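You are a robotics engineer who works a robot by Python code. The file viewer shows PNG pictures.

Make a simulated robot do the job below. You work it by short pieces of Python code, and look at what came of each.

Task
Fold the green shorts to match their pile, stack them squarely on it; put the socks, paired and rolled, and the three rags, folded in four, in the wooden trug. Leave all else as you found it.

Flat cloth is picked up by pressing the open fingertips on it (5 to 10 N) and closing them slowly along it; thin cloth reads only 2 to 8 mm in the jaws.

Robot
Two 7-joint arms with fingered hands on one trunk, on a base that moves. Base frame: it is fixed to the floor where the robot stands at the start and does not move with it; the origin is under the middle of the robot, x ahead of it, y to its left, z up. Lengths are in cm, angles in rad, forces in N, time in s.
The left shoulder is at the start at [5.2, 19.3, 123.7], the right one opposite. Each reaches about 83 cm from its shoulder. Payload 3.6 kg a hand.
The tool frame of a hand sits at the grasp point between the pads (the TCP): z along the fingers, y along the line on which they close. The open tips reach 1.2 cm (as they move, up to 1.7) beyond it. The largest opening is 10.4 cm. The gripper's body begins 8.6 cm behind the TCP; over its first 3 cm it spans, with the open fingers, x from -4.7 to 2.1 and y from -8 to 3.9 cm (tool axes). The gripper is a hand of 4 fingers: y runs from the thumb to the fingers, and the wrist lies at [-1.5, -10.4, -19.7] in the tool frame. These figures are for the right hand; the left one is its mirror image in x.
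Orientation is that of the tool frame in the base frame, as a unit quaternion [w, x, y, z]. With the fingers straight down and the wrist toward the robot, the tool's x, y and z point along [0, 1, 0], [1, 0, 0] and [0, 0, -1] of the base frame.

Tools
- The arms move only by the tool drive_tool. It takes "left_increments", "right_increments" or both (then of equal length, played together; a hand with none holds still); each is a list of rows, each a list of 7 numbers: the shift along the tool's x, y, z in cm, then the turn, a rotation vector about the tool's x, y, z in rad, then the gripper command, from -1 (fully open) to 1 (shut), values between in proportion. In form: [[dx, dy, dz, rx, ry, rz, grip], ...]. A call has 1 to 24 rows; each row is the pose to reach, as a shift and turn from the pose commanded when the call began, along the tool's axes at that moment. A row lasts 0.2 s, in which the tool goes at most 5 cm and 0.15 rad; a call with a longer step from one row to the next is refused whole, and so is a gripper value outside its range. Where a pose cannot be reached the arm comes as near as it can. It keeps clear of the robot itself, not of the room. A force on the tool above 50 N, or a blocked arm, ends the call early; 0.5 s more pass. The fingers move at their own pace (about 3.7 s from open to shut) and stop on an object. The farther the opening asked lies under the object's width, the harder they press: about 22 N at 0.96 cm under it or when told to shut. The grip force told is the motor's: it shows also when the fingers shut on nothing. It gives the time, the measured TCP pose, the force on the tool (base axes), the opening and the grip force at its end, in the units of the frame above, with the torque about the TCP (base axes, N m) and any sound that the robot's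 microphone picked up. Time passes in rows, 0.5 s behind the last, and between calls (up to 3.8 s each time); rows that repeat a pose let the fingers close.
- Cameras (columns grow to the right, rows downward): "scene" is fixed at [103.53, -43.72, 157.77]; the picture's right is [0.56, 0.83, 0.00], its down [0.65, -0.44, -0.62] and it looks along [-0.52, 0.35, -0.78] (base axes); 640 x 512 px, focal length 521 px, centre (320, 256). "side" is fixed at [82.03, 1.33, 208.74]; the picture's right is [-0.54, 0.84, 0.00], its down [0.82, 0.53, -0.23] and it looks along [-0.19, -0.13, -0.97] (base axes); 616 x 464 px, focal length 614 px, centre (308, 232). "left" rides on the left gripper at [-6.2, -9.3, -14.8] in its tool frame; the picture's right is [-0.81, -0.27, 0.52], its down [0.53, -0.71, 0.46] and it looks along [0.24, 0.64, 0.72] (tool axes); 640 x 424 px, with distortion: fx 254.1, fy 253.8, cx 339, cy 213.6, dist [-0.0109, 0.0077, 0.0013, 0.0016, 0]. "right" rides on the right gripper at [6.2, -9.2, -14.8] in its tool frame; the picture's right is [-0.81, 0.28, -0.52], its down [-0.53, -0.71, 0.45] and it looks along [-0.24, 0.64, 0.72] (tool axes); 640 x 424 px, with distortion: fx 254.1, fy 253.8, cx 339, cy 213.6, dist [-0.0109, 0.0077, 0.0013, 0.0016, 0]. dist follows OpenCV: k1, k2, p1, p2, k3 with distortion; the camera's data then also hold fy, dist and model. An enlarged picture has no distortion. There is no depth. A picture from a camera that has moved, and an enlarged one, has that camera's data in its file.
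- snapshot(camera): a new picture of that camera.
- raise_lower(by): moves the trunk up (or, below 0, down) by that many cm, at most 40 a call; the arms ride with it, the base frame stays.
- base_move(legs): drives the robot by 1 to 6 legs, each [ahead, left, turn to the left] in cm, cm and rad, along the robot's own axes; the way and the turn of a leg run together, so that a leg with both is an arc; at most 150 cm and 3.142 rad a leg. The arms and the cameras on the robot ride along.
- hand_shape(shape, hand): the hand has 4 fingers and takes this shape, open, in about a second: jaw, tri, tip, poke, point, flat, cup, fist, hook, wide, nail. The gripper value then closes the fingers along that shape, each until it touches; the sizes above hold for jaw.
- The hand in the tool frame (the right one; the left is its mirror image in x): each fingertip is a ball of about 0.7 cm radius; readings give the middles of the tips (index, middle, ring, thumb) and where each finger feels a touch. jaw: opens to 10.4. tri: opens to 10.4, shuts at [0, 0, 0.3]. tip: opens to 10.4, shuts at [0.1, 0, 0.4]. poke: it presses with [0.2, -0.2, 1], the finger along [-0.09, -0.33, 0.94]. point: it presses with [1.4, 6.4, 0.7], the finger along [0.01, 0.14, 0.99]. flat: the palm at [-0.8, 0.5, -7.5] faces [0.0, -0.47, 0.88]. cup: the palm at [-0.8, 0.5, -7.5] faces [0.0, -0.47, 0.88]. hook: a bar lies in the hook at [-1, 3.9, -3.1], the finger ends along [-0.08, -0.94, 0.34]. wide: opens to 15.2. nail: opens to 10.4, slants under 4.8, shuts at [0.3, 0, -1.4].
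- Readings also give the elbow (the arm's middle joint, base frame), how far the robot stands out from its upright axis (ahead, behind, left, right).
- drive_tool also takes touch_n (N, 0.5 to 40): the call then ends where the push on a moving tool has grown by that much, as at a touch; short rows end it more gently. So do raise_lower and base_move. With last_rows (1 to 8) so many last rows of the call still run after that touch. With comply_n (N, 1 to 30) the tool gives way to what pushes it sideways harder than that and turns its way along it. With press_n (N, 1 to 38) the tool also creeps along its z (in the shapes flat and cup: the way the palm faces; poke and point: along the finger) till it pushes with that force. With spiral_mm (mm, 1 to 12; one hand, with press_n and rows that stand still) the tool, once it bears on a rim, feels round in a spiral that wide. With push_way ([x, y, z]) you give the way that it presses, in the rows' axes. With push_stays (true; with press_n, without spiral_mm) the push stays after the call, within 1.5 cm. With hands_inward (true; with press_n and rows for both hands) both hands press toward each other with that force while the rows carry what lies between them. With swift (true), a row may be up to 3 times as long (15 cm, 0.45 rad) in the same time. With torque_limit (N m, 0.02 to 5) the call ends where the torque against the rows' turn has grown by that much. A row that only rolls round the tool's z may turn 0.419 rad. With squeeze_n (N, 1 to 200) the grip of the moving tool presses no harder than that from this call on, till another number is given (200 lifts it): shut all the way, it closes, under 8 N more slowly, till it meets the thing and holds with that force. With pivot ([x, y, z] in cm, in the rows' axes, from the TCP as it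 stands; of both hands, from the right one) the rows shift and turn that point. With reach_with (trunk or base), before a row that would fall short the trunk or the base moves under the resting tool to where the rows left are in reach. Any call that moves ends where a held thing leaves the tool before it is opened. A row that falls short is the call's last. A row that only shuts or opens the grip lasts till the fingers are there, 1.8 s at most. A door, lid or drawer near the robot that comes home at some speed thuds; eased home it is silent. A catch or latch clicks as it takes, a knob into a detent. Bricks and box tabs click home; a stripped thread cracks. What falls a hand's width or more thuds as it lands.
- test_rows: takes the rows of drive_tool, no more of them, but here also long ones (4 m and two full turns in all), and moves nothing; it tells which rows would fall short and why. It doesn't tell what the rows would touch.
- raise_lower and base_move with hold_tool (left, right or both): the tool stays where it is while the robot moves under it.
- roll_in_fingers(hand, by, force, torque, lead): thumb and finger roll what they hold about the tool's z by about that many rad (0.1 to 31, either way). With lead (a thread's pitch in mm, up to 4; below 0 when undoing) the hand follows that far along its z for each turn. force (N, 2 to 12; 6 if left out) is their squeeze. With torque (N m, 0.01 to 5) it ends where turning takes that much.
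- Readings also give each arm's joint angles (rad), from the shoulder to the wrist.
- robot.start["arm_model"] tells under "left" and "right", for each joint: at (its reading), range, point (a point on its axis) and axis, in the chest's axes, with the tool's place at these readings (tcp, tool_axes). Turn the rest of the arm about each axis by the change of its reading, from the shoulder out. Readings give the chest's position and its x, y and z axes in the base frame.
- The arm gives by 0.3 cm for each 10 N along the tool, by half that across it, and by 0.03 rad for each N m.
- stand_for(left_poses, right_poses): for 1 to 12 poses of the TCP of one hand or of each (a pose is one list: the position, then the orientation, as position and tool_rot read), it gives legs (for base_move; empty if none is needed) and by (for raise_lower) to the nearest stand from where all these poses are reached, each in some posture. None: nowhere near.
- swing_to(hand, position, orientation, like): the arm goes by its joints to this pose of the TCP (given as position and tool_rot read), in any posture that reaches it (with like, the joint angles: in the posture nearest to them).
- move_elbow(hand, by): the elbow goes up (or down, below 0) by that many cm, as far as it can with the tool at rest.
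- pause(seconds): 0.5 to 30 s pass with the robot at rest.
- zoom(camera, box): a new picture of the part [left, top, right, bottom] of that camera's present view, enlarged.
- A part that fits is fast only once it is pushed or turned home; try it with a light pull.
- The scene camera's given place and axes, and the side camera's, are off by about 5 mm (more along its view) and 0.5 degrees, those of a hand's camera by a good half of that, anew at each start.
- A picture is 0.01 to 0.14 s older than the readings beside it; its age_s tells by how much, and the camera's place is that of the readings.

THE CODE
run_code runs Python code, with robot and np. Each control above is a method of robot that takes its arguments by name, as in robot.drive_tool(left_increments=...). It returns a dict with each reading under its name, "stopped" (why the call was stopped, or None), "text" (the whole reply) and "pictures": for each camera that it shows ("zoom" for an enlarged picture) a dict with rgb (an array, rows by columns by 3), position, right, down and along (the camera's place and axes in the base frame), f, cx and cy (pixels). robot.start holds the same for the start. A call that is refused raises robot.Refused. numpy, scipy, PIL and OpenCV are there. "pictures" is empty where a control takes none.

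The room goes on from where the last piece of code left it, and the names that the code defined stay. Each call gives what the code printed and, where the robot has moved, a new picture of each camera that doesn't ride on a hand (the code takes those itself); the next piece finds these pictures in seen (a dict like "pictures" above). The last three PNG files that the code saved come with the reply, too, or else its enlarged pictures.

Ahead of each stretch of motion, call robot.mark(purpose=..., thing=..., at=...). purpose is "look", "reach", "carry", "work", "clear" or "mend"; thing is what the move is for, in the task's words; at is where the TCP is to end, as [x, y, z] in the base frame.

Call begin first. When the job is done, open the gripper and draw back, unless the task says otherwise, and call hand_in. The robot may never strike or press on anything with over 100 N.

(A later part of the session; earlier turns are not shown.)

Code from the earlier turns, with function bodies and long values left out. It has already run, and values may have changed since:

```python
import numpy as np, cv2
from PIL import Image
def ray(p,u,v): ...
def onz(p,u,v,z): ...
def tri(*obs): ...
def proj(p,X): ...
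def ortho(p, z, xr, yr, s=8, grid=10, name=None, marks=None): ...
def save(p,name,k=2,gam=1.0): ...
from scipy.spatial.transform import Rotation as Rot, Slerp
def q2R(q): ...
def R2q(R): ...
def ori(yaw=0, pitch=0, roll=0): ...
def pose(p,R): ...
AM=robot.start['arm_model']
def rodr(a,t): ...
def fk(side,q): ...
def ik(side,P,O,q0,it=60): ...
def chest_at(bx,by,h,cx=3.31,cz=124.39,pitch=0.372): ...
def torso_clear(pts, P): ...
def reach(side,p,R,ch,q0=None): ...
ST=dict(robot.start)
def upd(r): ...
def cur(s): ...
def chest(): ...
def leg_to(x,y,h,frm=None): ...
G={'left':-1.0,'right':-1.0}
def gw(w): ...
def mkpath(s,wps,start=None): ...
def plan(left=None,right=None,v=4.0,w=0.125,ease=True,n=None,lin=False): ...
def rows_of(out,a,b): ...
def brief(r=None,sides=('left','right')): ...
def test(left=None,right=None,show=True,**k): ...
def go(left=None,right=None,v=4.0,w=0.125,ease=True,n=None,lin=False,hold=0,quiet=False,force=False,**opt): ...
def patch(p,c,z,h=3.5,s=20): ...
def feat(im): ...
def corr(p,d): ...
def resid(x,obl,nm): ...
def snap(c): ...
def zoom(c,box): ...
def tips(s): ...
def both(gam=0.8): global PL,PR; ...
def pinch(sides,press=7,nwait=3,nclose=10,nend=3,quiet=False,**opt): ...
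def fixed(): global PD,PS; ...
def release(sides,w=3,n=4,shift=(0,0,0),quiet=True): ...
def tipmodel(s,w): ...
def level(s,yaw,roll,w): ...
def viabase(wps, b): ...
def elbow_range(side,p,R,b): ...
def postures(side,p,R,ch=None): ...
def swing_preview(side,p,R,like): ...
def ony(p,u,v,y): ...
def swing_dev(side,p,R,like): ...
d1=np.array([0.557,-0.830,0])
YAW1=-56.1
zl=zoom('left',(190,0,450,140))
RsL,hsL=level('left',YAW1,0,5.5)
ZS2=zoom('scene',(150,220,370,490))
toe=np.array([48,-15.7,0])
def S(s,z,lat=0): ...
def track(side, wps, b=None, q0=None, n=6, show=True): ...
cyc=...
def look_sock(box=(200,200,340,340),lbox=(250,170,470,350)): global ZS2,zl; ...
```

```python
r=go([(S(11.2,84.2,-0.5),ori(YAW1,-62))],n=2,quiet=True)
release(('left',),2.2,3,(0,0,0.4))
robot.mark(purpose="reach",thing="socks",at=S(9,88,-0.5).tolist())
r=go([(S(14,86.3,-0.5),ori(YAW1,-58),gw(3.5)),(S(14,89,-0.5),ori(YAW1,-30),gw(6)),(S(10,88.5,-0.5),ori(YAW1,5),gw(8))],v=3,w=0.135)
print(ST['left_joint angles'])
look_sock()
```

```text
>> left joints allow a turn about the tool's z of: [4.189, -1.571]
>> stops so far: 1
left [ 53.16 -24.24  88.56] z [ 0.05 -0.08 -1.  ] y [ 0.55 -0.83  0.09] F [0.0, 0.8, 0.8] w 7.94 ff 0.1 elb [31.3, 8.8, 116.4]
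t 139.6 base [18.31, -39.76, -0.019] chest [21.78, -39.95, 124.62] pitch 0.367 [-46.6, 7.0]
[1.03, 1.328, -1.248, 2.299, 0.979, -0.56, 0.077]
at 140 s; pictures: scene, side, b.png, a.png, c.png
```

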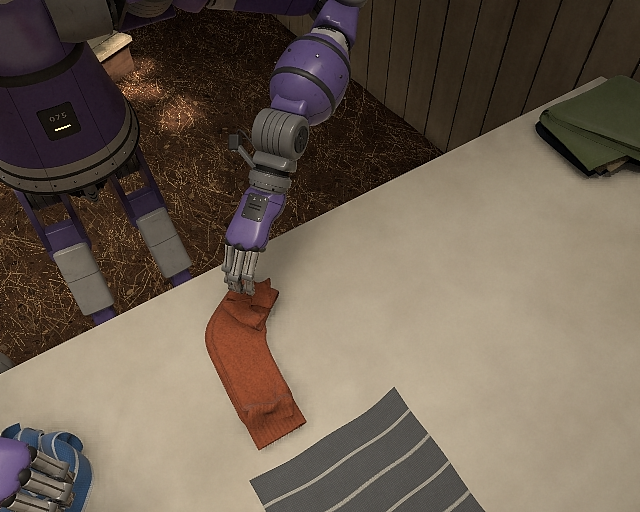

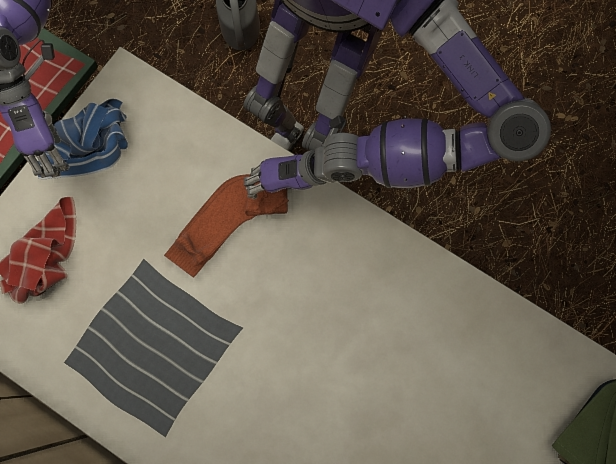

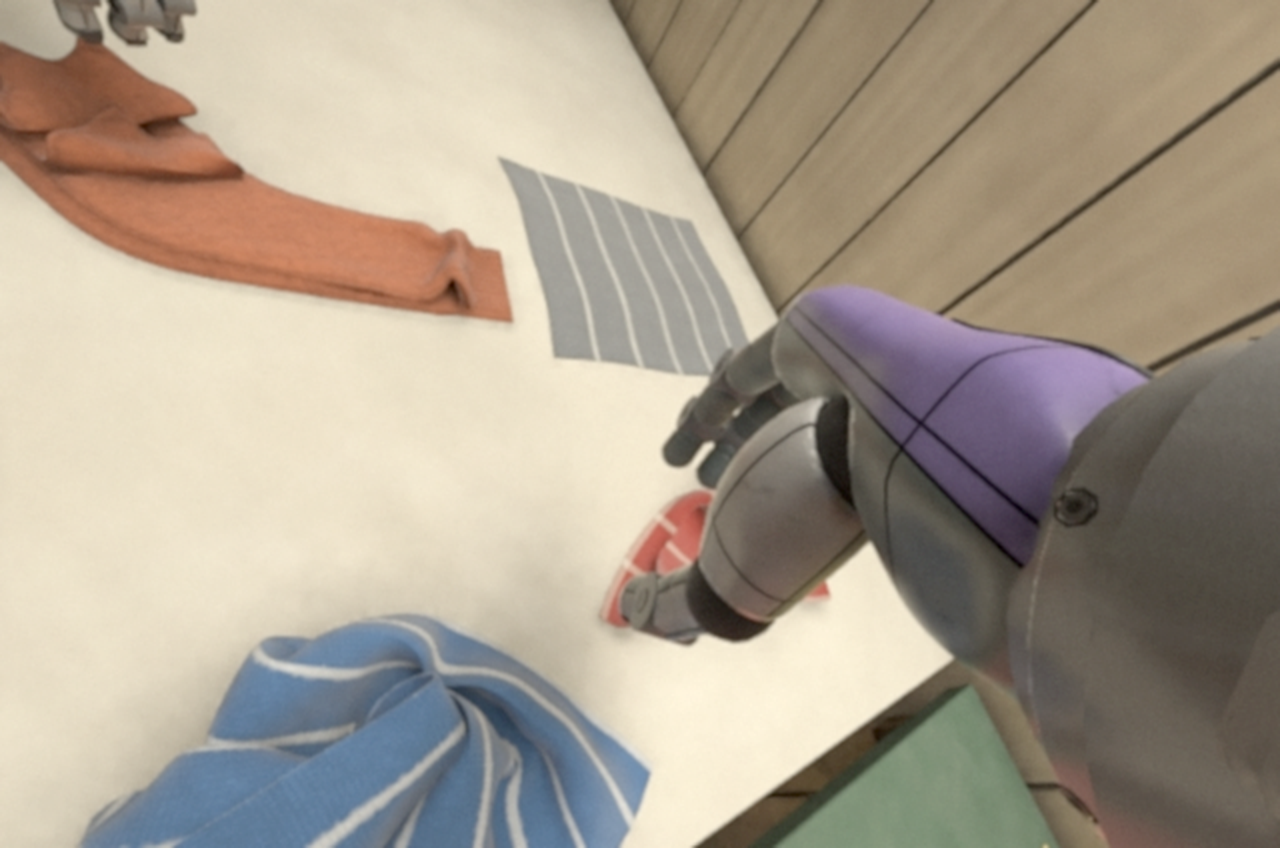

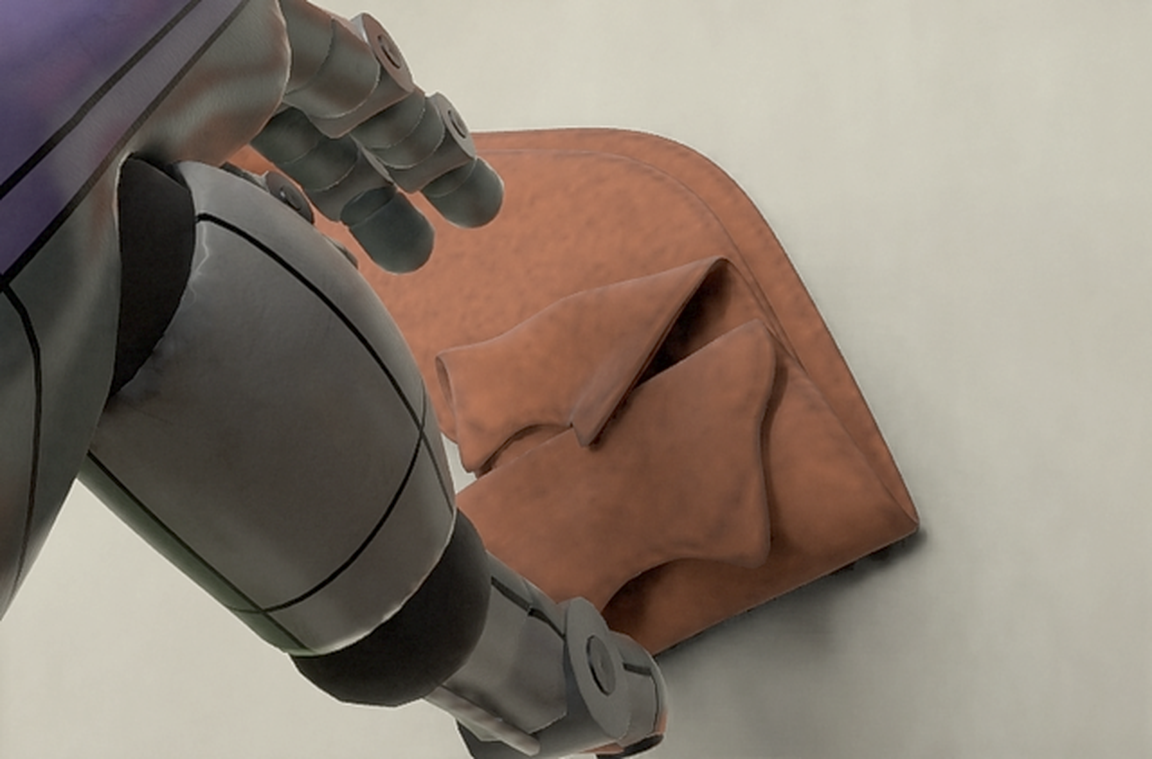

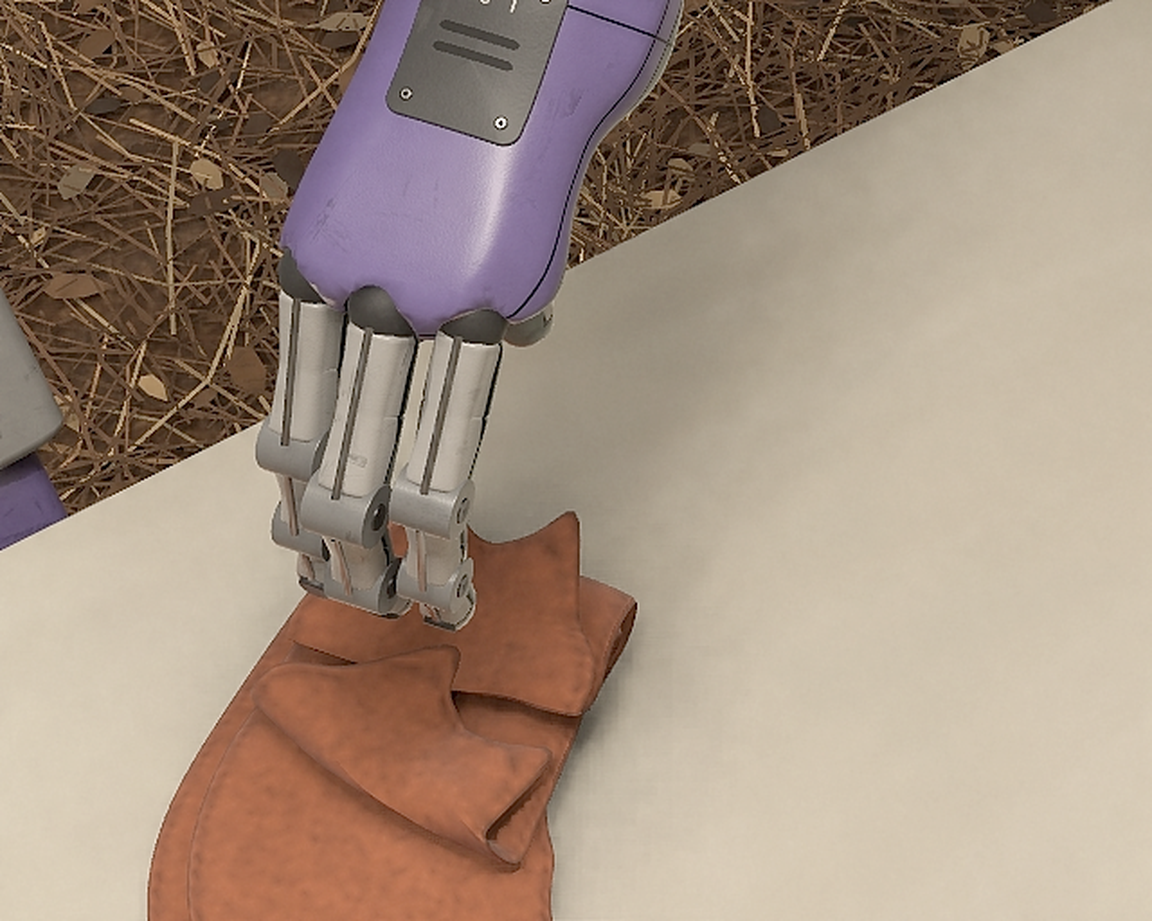

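```python
def sl_(X): 
    d=np.array(X)-toe; return (round(float(d@d1),1),round(float(d@[0.83,0.557,0]),1),round(float(X[2]),2))
k=1.8
for nm,a,b in (('B apex near',(722,258),(258,700)),('B apex far',(440,356),(505,862)),('A apex near',(757,322),(295,642)),('B horn near',(590,445),(455,648)),('B horn far',(472,470),(548,750))):
    X,e=tri((zl,a[0]/k,a[1]/k),(ZS2,b[0]/k,b[1]/k)); print(nm,X,e,sl_(X))
print('fold',sl_(onz(zl,918/k,525/k,80.6)),sl_(onz(ZS2,635/k,605/k,80.8)),'A horn',sl_(onz(zl,765/k,565/k,82)),sl_(onz(ZS2,573/k,513/k,82)))
def ortho_d(p,z,sr,lr,s=30,org=None,d=None,marks=None,gam=0.7):
    org=toe if org is None else org; d=d1 if d is None else d; n=np.array([-d[1],d[0],0])
    ss=np.arange(sr[1],sr[0],-1/s); ll=np.arange(lr[1],lr[0],-1/s); Lg,Sg=np.meshgrid(ll,ss)
    X=np.array([org[0],org[1],z])+Sg[...,None]*d+Lg[...,None]*n
    u,v,zz=proj(p,X); im=cv2.remap(np.ascontiguousarray(p['rgb']),u.astype('f4'),v.astype('f4'),cv2.INTER_CUBIC)
    im=(255*(im/255.)**gam).astype('u1'); ov=im.copy()
    for a in np.arange(np.ceil(sr[0]/2)*2,sr[1],2):
        r_=int((sr[1]-a)*s); cv2.line(ov,(0,r_),(im.shape[1],r_),(0,255,255),1)
    for a in np.arange(np.ceil(lr[0]/2)*2,lr[1],2):
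        c=int((lr[1]-a)*s); cv2.line(ov,(c,0),(c,im.shape[0]),(0,255,255),1)
    im=cv2.addWeighted(im,0.82,ov,0.18,0)
    for a in np.arange(np.ceil(sr[0]/2)*2,sr[1],2): cv2.putText(im,f"{a:g}",(2,int((sr[1]-a)*s)-2),0,0.45,(255,255,0),1)
    for a in np.arange(np.ceil(lr[0]/2)*2,lr[1],2): cv2.putText(im,f"{a:g}",(int((lr[1]-a)*s)+2,12),0,0.45,(255,255,0),1)
    if marks is not None:
        for m in marks:
            q=np.array(m)-[org[0],org[1],0]; cv2.circle(im,(int((lr[1]-q@n)*s),int((sr[1]-q@d)*s)),3,(255,0,255),-1)
    return im
ZD=zoom('side',(200,140,340,245))
Image.fromarray(np.hstack([ortho_d(p,81.5,(2,24),(-7,8),s=28) for p in (PL,ZS2,ZD)])).save('a.png')
```

```text
B apex near [ 53.31 -30.59  81.59] [0.16, 0.16] (15.3, -3.9, 81.59)
B apex far [ 61.15 -27.77  81.58] [0.28, 0.28] (17.3, 4.2, 81.58)
A apex near [ 52.19 -28.92  81.53] [0.16, 0.16] (13.3, -3.9, 81.53)
B horn near [ 55.3  -25.59  82.28] [0.06, 0.06] (12.3, 0.6, 82.28)
B horn far [ 58.96 -24.97  81.54] [0.05, 0.05] (13.8, 3.9, 81.54)
fold (8.1, -4.8, 80.6) (8.3, 3.9, 80.8) A horn (8.2, -2.0, 82.0) (7.0, 1.5, 82.0)
at 140 s; pictures: a.png
```

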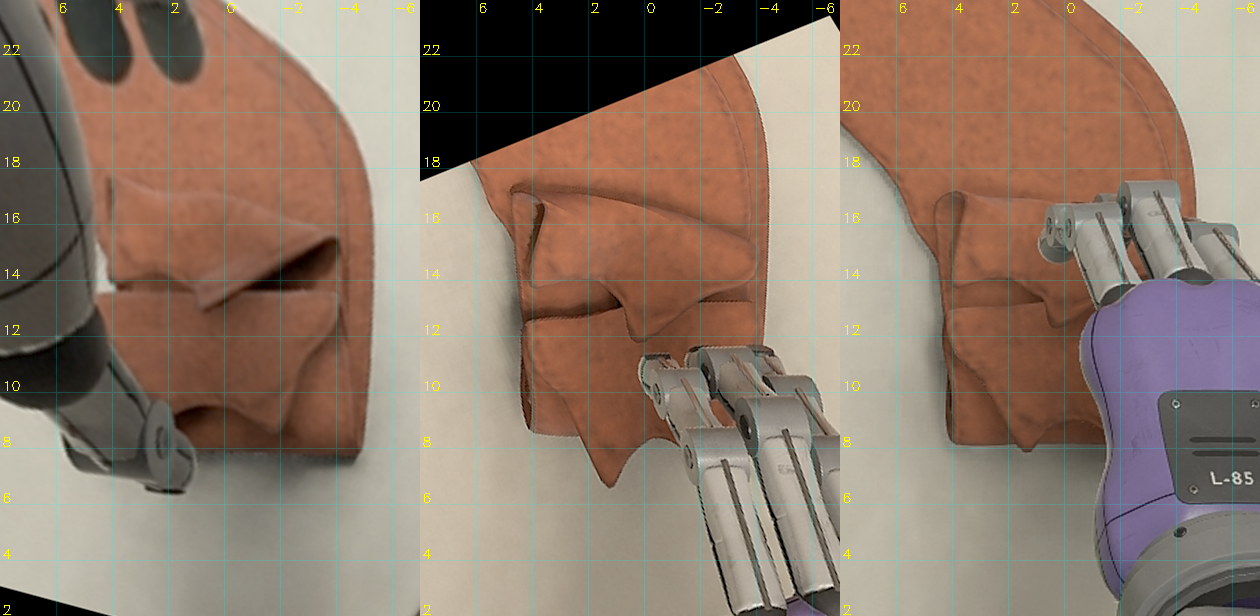

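```python
Rg=ori(YAW1,-3)
def closeg(sides,w0,w1=0,n=10,nend=3,shift=(0,0,0),quiet=False,**opt):
    kw={}
    for s in sides:
        p,R=cur(s); d=R.inv().apply(shift)
        fr=list(np.arange(1,n+1)/n)+[1.0]*nend
        kw[s+'_increments']=[[*(d*f).tolist(),0,0,0,gw(w0+(w1-w0)*f)] for f in fr]
    r=upd(robot.drive_tool(**kw,**opt))
    for s in sides: G[s]=gw(w1)
    if not quiet: brief(r,sides)
    return r
robot.mark(purpose="mend",thing="socks",at=S(13.9,82.1,-0.6).tolist())
r=go([(S(13.5,84.5,-0.6),Rg,gw(6.2)),(S(13.9,82.1,-0.6),Rg,gw(6.2))],v=2,hold=1)
print([sl_(t) for t in tips('left')])
r=closeg(('left',),6.2,0,n=12,shift=(0,0,-0.1))
print([sl_(t) for t in tips('left')])
look_sock()
```

```text
>> left joints allow a turn about the tool's z of: [3.665, -2.094]
>> stops so far: 1
left [ 55.25 -27.64  82.07] z [-0.03  0.04 -1.  ] y [ 0.56 -0.83 -0.05] F [0.5, 0.2, 1.5] w 6.25 ff 0.2 elb [36.3, 4.6, 110.3]
t 141.3 base [18.31, -39.76, -0.019] chest [21.77, -39.96, 124.67] pitch 0.366 [-46.6, 7.0]
[(17.6, -1.2, 81.41), (17.7, 0.5, 81.39), (17.7, 2.2, 81.92), (9.9, -0.6, 81.91)]
>> left_mean force: [-0.19, 0.57, 2.38]
>> right_mean force: [-0.14, 0.26, -0.04]
>> left joints allow a turn about the tool's z of: [3.665, -2.094]
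>> stops so far: 1
left [ 55.24 -27.62  82.04] z [-0.03  0.04 -1.  ] y [ 0.56 -0.83 -0.05] F [0.0, 0.5, 2.3] w 0.67 ff 22.0 elb [36.3, 4.6, 110.3]
t 148.5 base [18.31, -39.76, -0.019] chest [21.76, -39.95, 124.67] pitch 0.366 [-46.6, 7.0]
[(15.0, -1.3, 81.61), (15.0, 0.5, 81.54), (14.6, 2.2, 81.93), (12.9, -0.6, 81.86)]
at 150 s; pictures: scene, side, b.png, a.png, c.png
```

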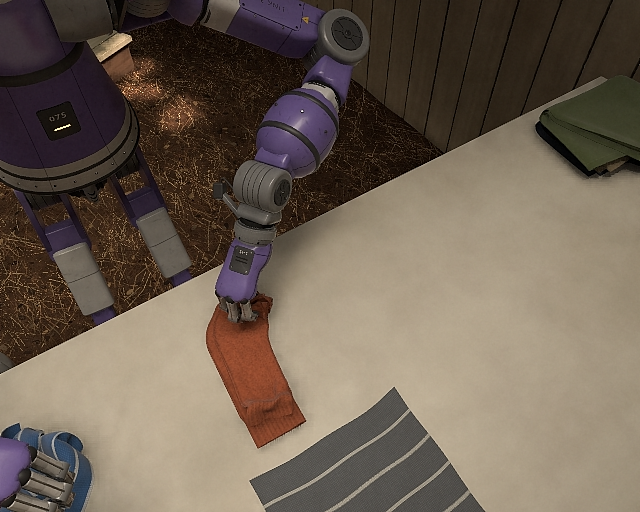

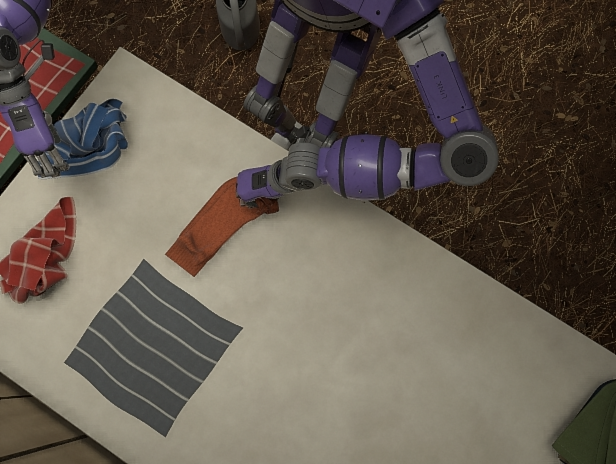

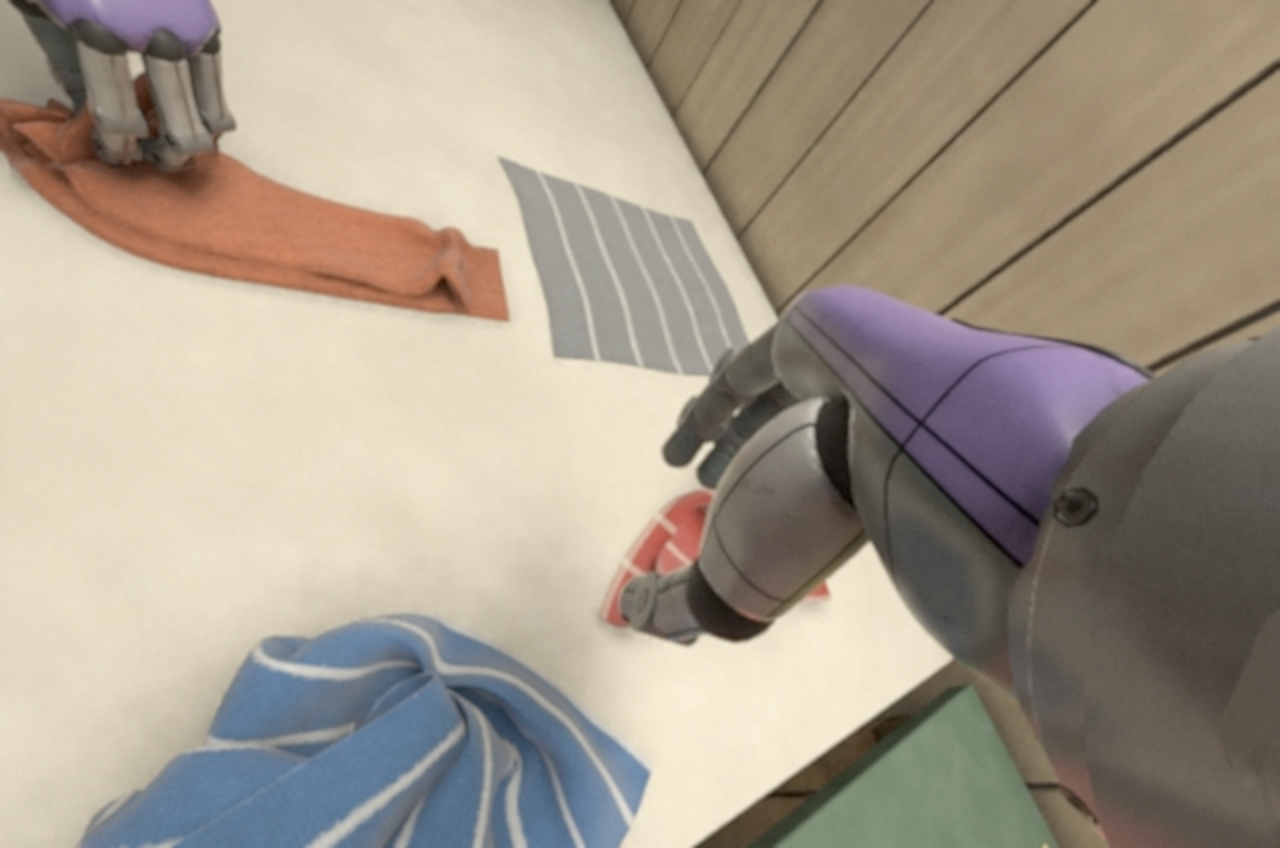

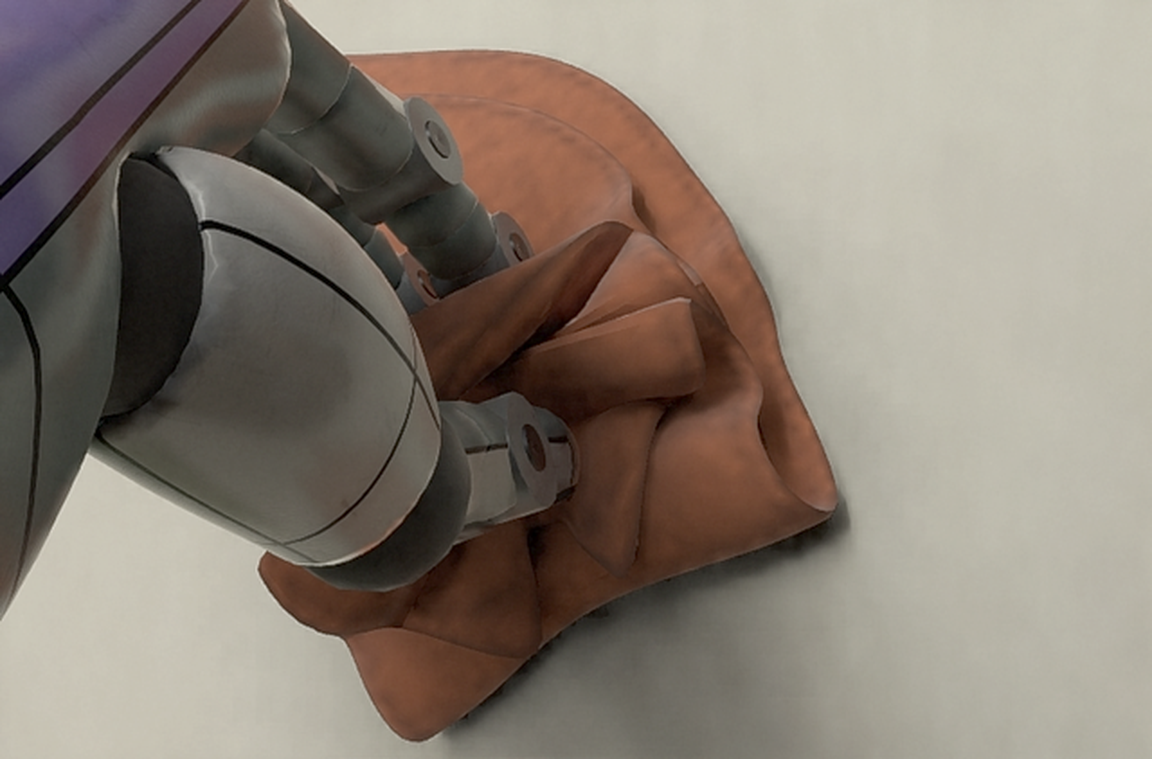

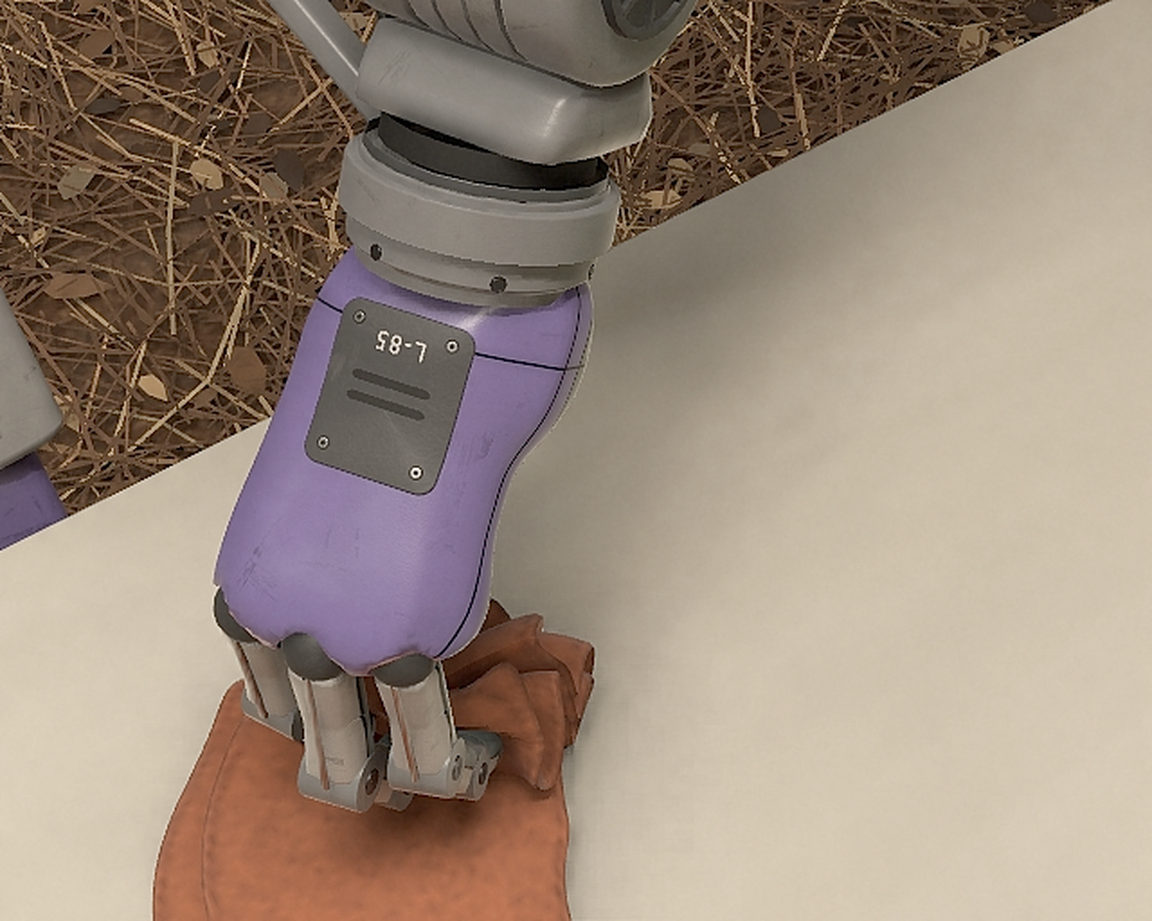

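```python
robot.mark(purpose="work",thing="socks",at=S(2.5,83,-0.6).tolist())
r=go([(S(12.5,85,-0.6),ori(YAW1,5)),(S(8,86,-0.6),ori(YAW1,22)),(S(3.2,84.3,-0.6),ori(YAW1,44))],v=2.2)
print(ST['left_joint angles'])
look_sock()
```

```text
STOPPED: stopped in row 5 (left hand): the held thing left the tool; the commanded pose is now the measured one
>> left joints allow a turn about the tool's z of: [0.0, 0.0]
>> stops so far: 1
>> stopped in row 5 (left hand): the held thing left the tool; the commanded pose is now the measured one
left [ 52.22 -22.93  85.87] z [ 0.2  -0.29 -0.94] y [ 0.52 -0.78  0.35] F [-0.3, 0.7, -0.4] w 0.45 ff 14.2 elb [29.4, 9.6, 118.1]
t 151.6 base [18.32, -39.76, -0.019] chest [21.78, -39.96, 124.67] pitch 0.366 [-46.7, 7.0]
[1.079, 1.414, -1.573, 2.169, 1.007, 0.019, -0.112]
at 152 s; pictures: scene, side, b.png, a.png, c.png
```

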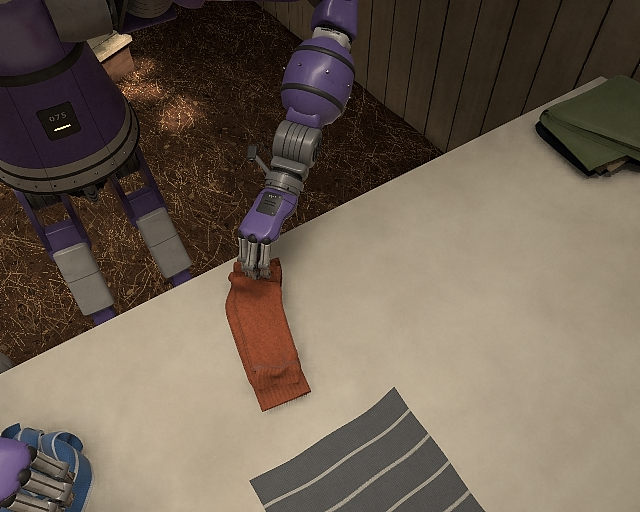

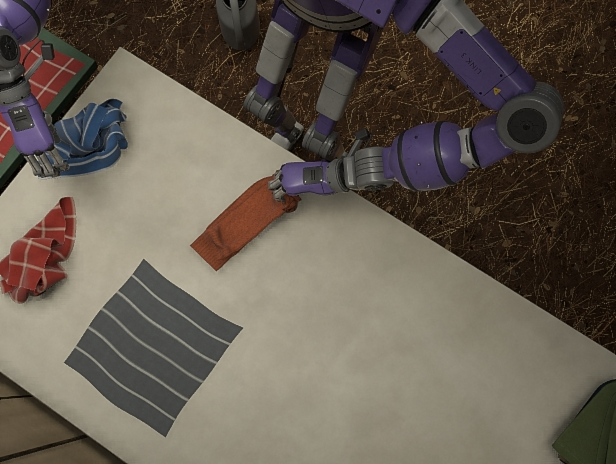

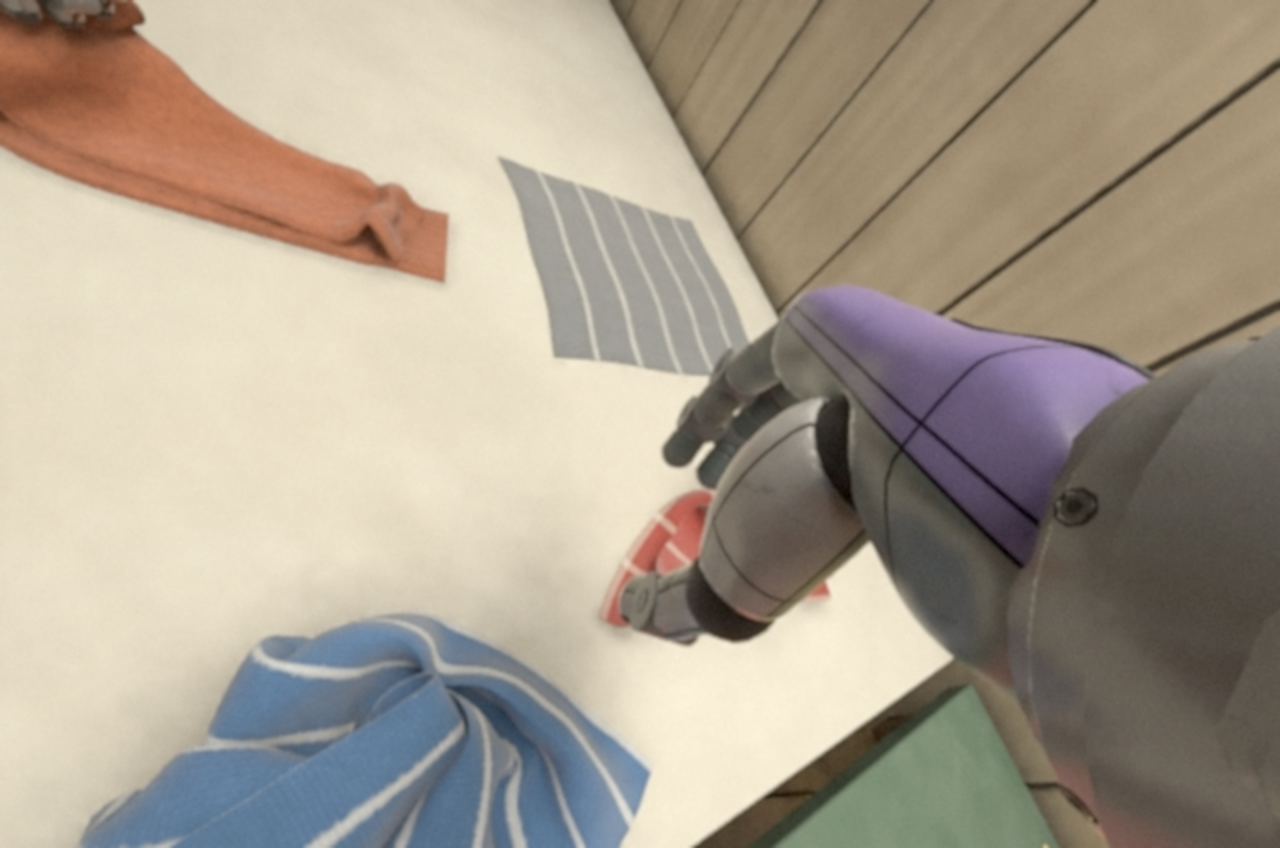

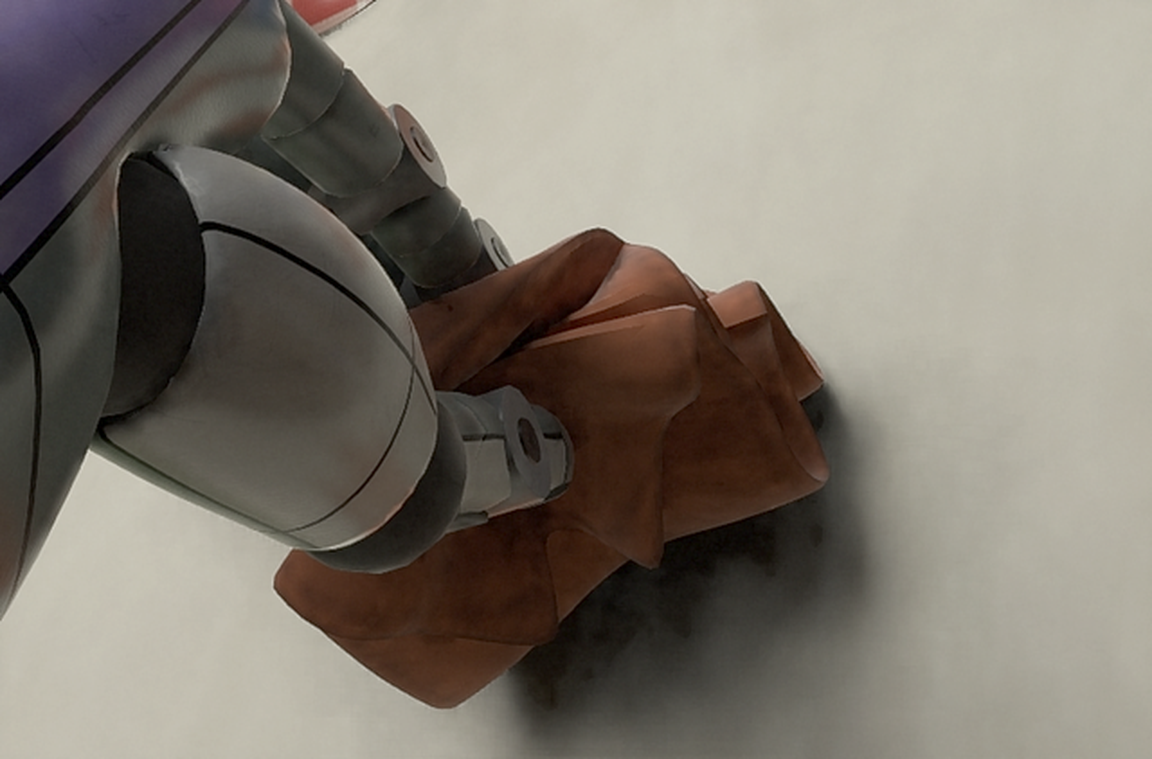

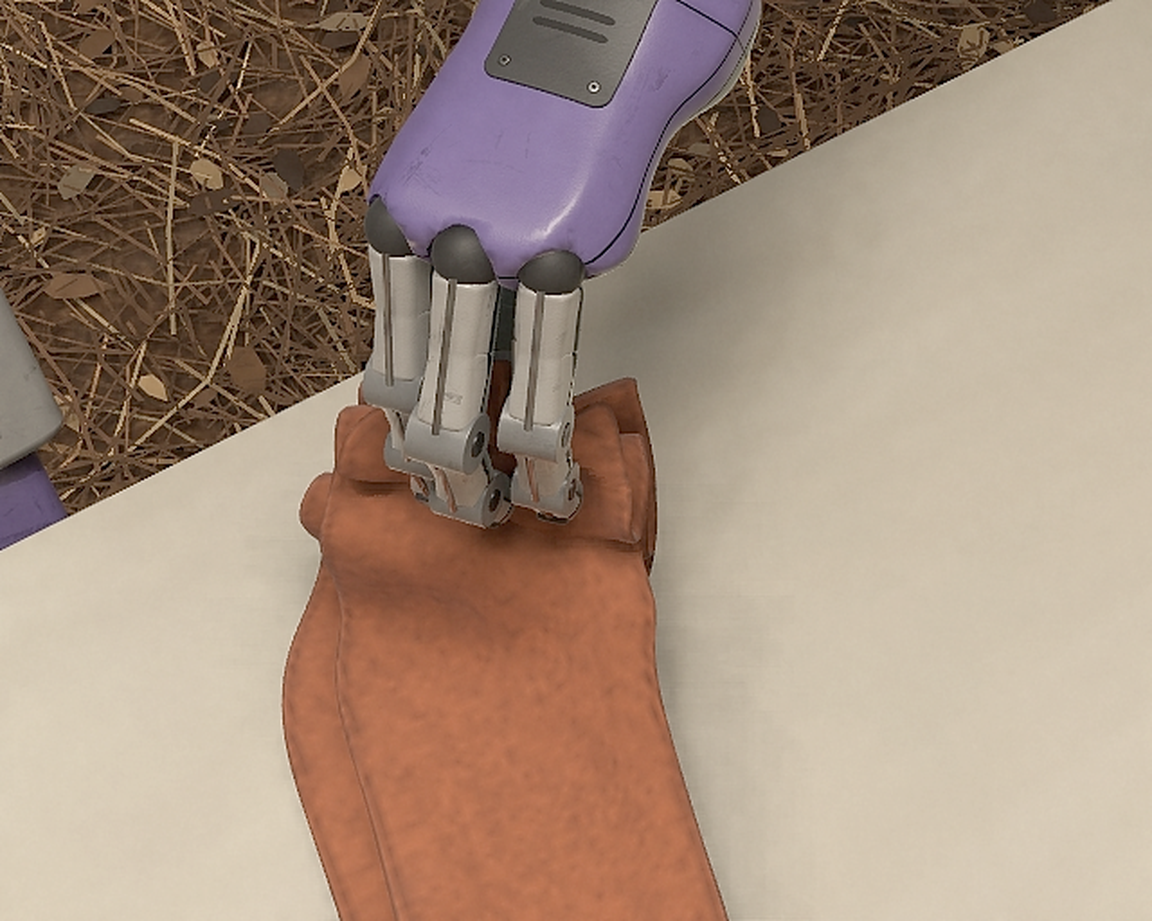

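```python
ZD=zoom('side',(170,140,350,290)); ZS2=zoom('scene',(190,220,370,440))
Image.fromarray(np.hstack([ortho(p,80.6,(42,80),(-42,-8),s=20,grid=5) for p in (ZD,ZS2)])).save('a.png')
```

```text
at 152 s; pictures: a.png
```

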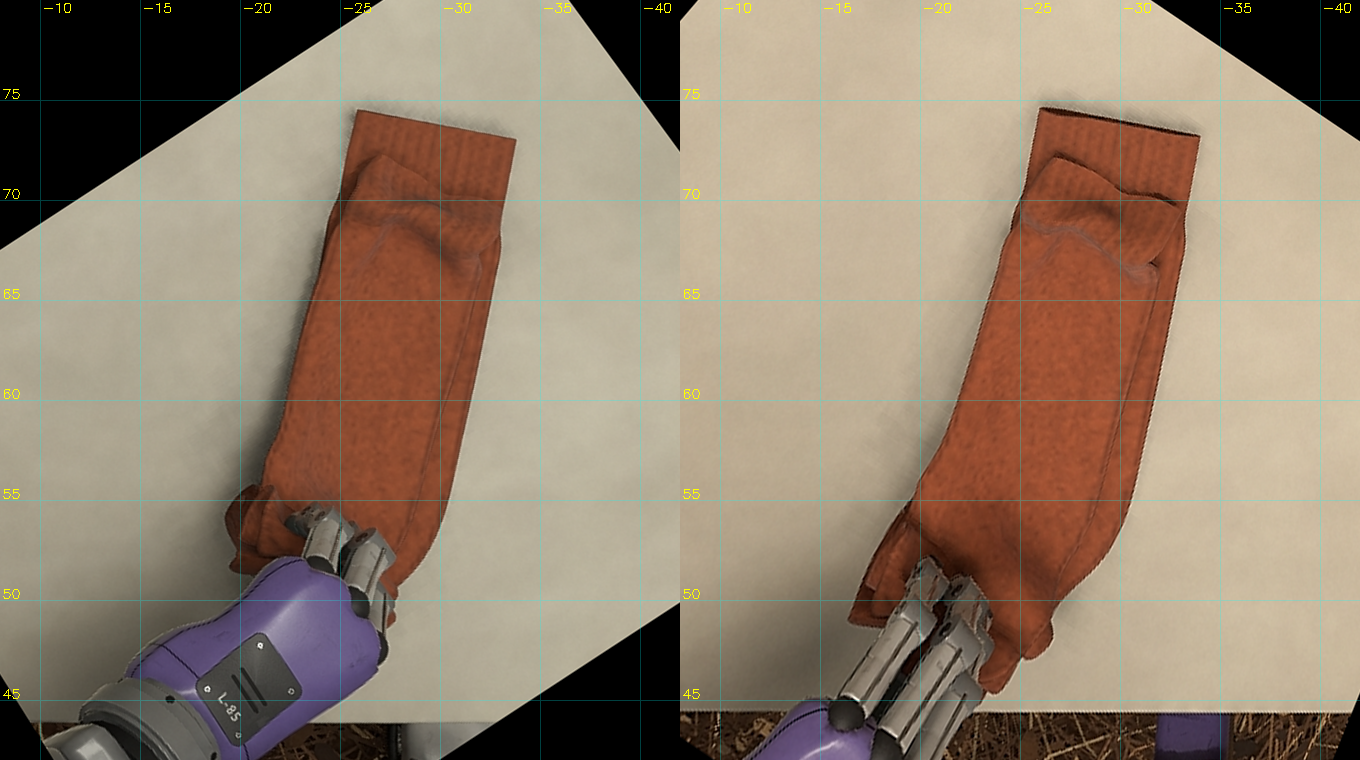

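```python
Y2=-80
seq=[((52.2,-22.9,85.9),cur('left')[1]),((57,-20,82.5),ori(Y2,8)),((57.5,-25,82),ori(Y2,8)),((54,0,82),ori(Y2,8)),((54.5,-3,81.5),ori(Y2,0)),((54,-1,83),ori(Y2,45)),((54.5,-5,81.5),ori(Y2,-10)),((54,-3,84),ori(-40,50))]
for B in ((11,-16,-0.35),(14,-22,-0.3),(8,-20,-0.2),(14,-14,-0.6)):
    print(B); track('left',seq,B); track('right',[((66,-26,81.5),ori(0,0))],B)
```

```text
(11, -16, -0.35)
[ 52. -23.  86.] err 0.0 [ 0.4   0.76 -0.64  2.19  0.31 -0.71  0.35] elb [ 32.  18. 100.] marg 0.32
[ 57. -20.  82.] err 0.0 [ 0.95  0.92 -1.04  1.82  1.25 -0.66 -0.41] elb [ 42.  18. 107.] marg 0.69
[ 58. -25.  82.] err 0.0 [ 1.    0.76 -1.06  1.73  1.15 -0.71 -0.34] elb [ 44.  14. 105.] marg 0.78
[54  0 82] err 0.0 [ 0.55  1.44 -0.89  1.85  2.21 -0.46 -1.4 ] elb [ 36.  28. 118.] marg 0.65
[54. -3. 82.] err 0.0 [ 0.75  1.33 -0.99  1.91  1.63 -0.57 -0.8 ] elb [ 37.  27. 115.] marg 0.61
[54 -1 83] err 0.0 [ 0.07  1.04 -0.26  1.43  2.82 -1.05 -2.19] elb [ 29.  26. 107.] marg 0.04
[54. -5. 82.] err 0.0 [ 0.87  1.22 -1.02  1.95  1.28 -0.82 -0.44] elb [ 39.  24. 113.] marg 0.56
[54 -3 84] err 0.0 [-0.26  1.05 -0.35  1.88  1.02  0.67 -0.3 ] elb [ 25.  28. 109.] marg 0.63
[ 66. -26.  82.] err 0.0 [ 1.09  0.02 -0.99  1.25  0.23 -1.12  0.63] elb [ 30. -42. 101.] marg 0.42
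(14, -22, -0.3)
[ 52. -23.  86.] err 0.0 [ 0.22  0.9  -0.54  2.29  0.35 -0.59  0.32] elb [ 31.  18. 103.] marg 0.23
[ 57. -20.  82.] err 0.0 [ 0.88  1.05 -1.04  1.92  1.34 -0.6  -0.52] elb [ 42.  17. 109.] marg 0.59
[ 58. -25.  82.] err 0.0 [ 0.92  0.9  -1.06  1.87  1.19 -0.66 -0.39] elb [ 43.  13. 106.] marg 0.64
[54  0 82] err 0.0 [ 0.45  1.54 -0.88  1.83  2.54 -0.5  -1.77] elb [ 36.  24. 121.] marg 0.32
[54. -3. 82.] err 0.0 [ 0.6   1.45 -0.92  1.92  1.86 -0.52 -1.08] elb [ 37.  23. 118.] marg 0.59
[54 -1 83] err 0.0 [-0.01  1.06 -0.19  1.35  2.82 -1.21 -2.22] elb [ 29.  22. 108.] marg 0.04
[54. -5. 82.] err 0.0 [ 0.56  1.31 -0.75  2.    1.36 -0.8  -0.61] elb [ 37.  22. 114.] marg 0.51
[54 -3 84] err 0.0 [-0.32  0.28  0.45  1.83  2.31 -0.77 -1.93] elb [11.  9. 99.] marg 0.55
[ 66. -26.  82.] err 0.0 [ 1.01  0.   -1.04  1.38  0.11 -1.23  0.77] elb [ 33. -45. 100.] marg 0.4
(8, -20, -0.2)
[ 52. -23.  86.] err 0.0 [ 0.69  0.82 -0.87  2.05  0.53 -0.59  0.27] elb [ 30.  17. 103.] marg 0.46
[ 57. -20.  82.] err 0.0 [ 1.19  0.81 -1.25  1.61  1.55 -0.67 -0.7 ] elb [ 38.  15. 108.] marg 0.9
[ 58. -25.  82.] err 0.0 [ 1.23  0.68 -1.28  1.53  1.45 -0.67 -0.61] elb [ 40.  11. 107.] marg 0.98
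[54  0 82] err 0.0 [ 0.91  1.24 -1.05  1.61  2.12 -0.74 -1.4 ] elb [ 30.  24. 114.] marg 0.74
[54. -3. 82.] err 0.0 [ 1.06  1.16 -1.17  1.67  1.78 -0.75 -1.03] elb [ 33.  23. 113.] marg 0.84
[54 -1 83] err 0.0 [ 0.61  1.01 -0.73  1.14  2.82 -1.21 -2.15] elb [ 28.  21. 106.] marg 0.04
[54. -5. 82.] err 0.0 [ 1.26  1.08 -1.36  1.73  1.5  -0.84 -0.68] elb [ 36.  21. 113.] marg 0.79
[54 -3 84] err 0.0 [-0.09  0.6   0.06  1.73  2.61 -0.51 -2.1 ] elb [12. 17. 99.] marg 0.26
[ 66. -26.  82.] err 0.0 [ 1.11  0.04 -0.95  1.19  0.2  -1.13  0.72] elb [ 31. -43. 102.] marg 0.44
(14, -14, -0.6)
[ 52. -23.  86.] err 0.0 [-0.06  0.63 -0.25  2.36  0.15 -0.74  0.33] elb [32. 18. 99.] marg 0.15
[ 57. -20.  82.] err 0.0 [ 0.42  1.1  -0.61  2.06  0.98 -0.58 -0.13] elb [ 47.  20. 108.] marg 0.46
[ 58. -25.  82.] err 0.0 [ 0.55  0.92 -0.66  1.98  0.91 -0.72 -0.12] elb [ 47.  15. 104.] marg 0.53
[54  0 82] err 0.0 [-0.17  1.83 -0.73  2.04  1.1   0.43 -0.11] elb [ 51.  22. 128.] marg 0.48
[54. -3. 82.] err 0.0 [ 0.07  1.7  -0.73  2.11  1.24 -0.01 -0.24] elb [ 49.  23. 125.] marg 0.4
[54 -1 83] err 0.0 [-0.17  1.44 -0.74  1.59  0.66  1.15  0.13] elb [ 45.  25. 117.] marg 0.86
[54. -5. 82.] err 0.0 [ 0.19  1.55 -0.63  2.17  1.02 -0.47 -0.01] elb [ 48.  24. 121.] marg 0.34
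[54 -3 84] err 0.0 [ 0.61  1.35 -1.84  1.95 -1.59 -1.53  2.54] elb [ 47.  23. 114.] marg 0.46
[ 66. -26.  82.] err 0.0 [ 1.09 -0.15 -1.1   1.16  0.26 -1.07  0.52] elb [ 29. -39. 102.] marg 0.25
at 152 s; pictures: none, as the robot has not moved
```

```python
robot.mark(purpose="mend",thing="socks",at=[56,-21.5,83.2])
r=upd(robot.base_move(legs=[leg_to(13,-24,-0.28)],hold_tool='left')); brief(r); print(ST['left_joint angles'])
Rh,hh=level('right',45,0,1.5)
wl=[((54.5,-22,85),ori(-60,18)),((56,-21,83.3),ori(-62,16))]
wr=[((66,-38,92),ori(42,4),gw(2.5)),((67.5,-27,84),Rh,gw(1.5))]
test(wl,wr)
```

```text
>> stops so far: 1
left [ 52.24 -22.86  85.9 ] z [ 0.2  -0.29 -0.94] y [ 0.52 -0.78  0.35] F [-0.3, 0.4, 0.3] w 0.32 ff 21.5 elb [29.8, 16.7, 104.6]
right [ 60.49 -58.56  96.97] z [ 0.07  0.05 -1.  ] y [0.81 0.58 0.08] F [0.2, 0.1, -0.1] w 4.55 ff 0.0 elb [23.4, -69.9, 109.6]
t 156.3 base [13.1, -24.24, -0.268] chest [16.29, -25.11, 124.63] pitch 0.367 [-46.6, 7.0]
[0.239, 0.958, -0.546, 2.25, 0.442, -0.527, 0.279]
N 10 | every row is in reach
at 156 s; pictures: scene, side
```

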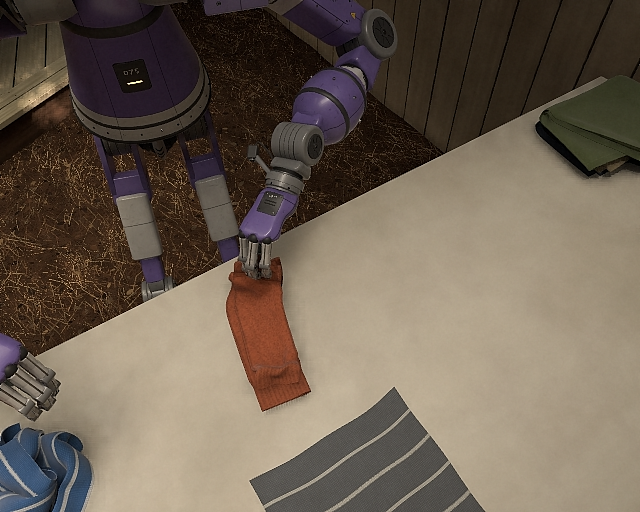

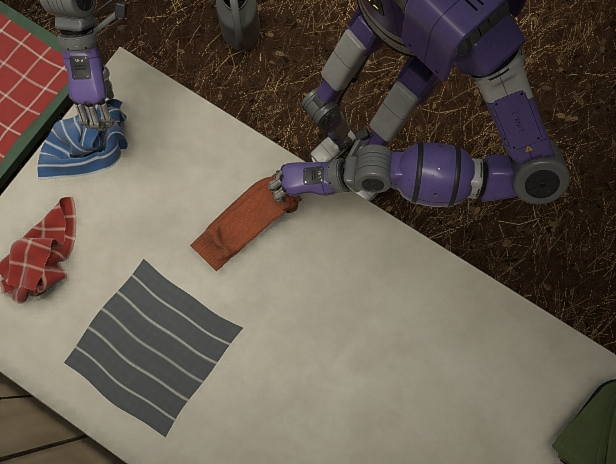

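```python
wl=[((53.3,-21,85.3),ori(-59,18)),((54.6,-18.3,83.6),ori(-62,16))]
wr=[((66,-38,92),ori(42,4),gw(2.5)),((67.5,-26.8,84),Rh,gw(1.5))]
r=go(wl,wr); print(tips('right'))
both(0.7)
ZD=zoom('side',(170,140,350,290)); ZS2=zoom('scene',(190,220,370,440))
Image.fromarray(np.hstack([ortho(p,80.6,(42,80),(-38,-8),s=16,grid=5,marks=tips('right')) for p in (ZD,ZS2,PR)])).save('c.png')
```

```text
>> left joints allow a turn about the tool's z of: [0.0, -1.745]
>> right joints allow a turn about the tool's z of: [1.92, -0.698]
>> stops so far: 1
left [ 54.59 -18.26  83.61] z [ 0.13 -0.25 -0.96] y [ 0.45 -0.85  0.28] F [0.2, 0.5, 0.9] w 0.32 ff 21.5 elb [34.4, 18.9, 110.3]
right [ 67.48 -26.7   84.05] z [ 0.03  0.03 -1.  ] y [0.71 0.71 0.04] F [0.2, 0.1, 0.1] w 1.6 ff 0.1 elb [35.7, -50.5, 103.4]
t 158.9 base [13.1, -24.23, -0.268] chest [16.24, -25.07, 124.63] pitch 0.367 [-46.6, 7.0]
[[ 68.07 -25.2   83.67]
 [ 69.3  -26.4   83.87]
 [ 70.55 -27.6   84.16]
 [ 66.47 -27.69  83.8 ]]
at 159 s; pictures: scene, side, a.png, b.png, c.png
```

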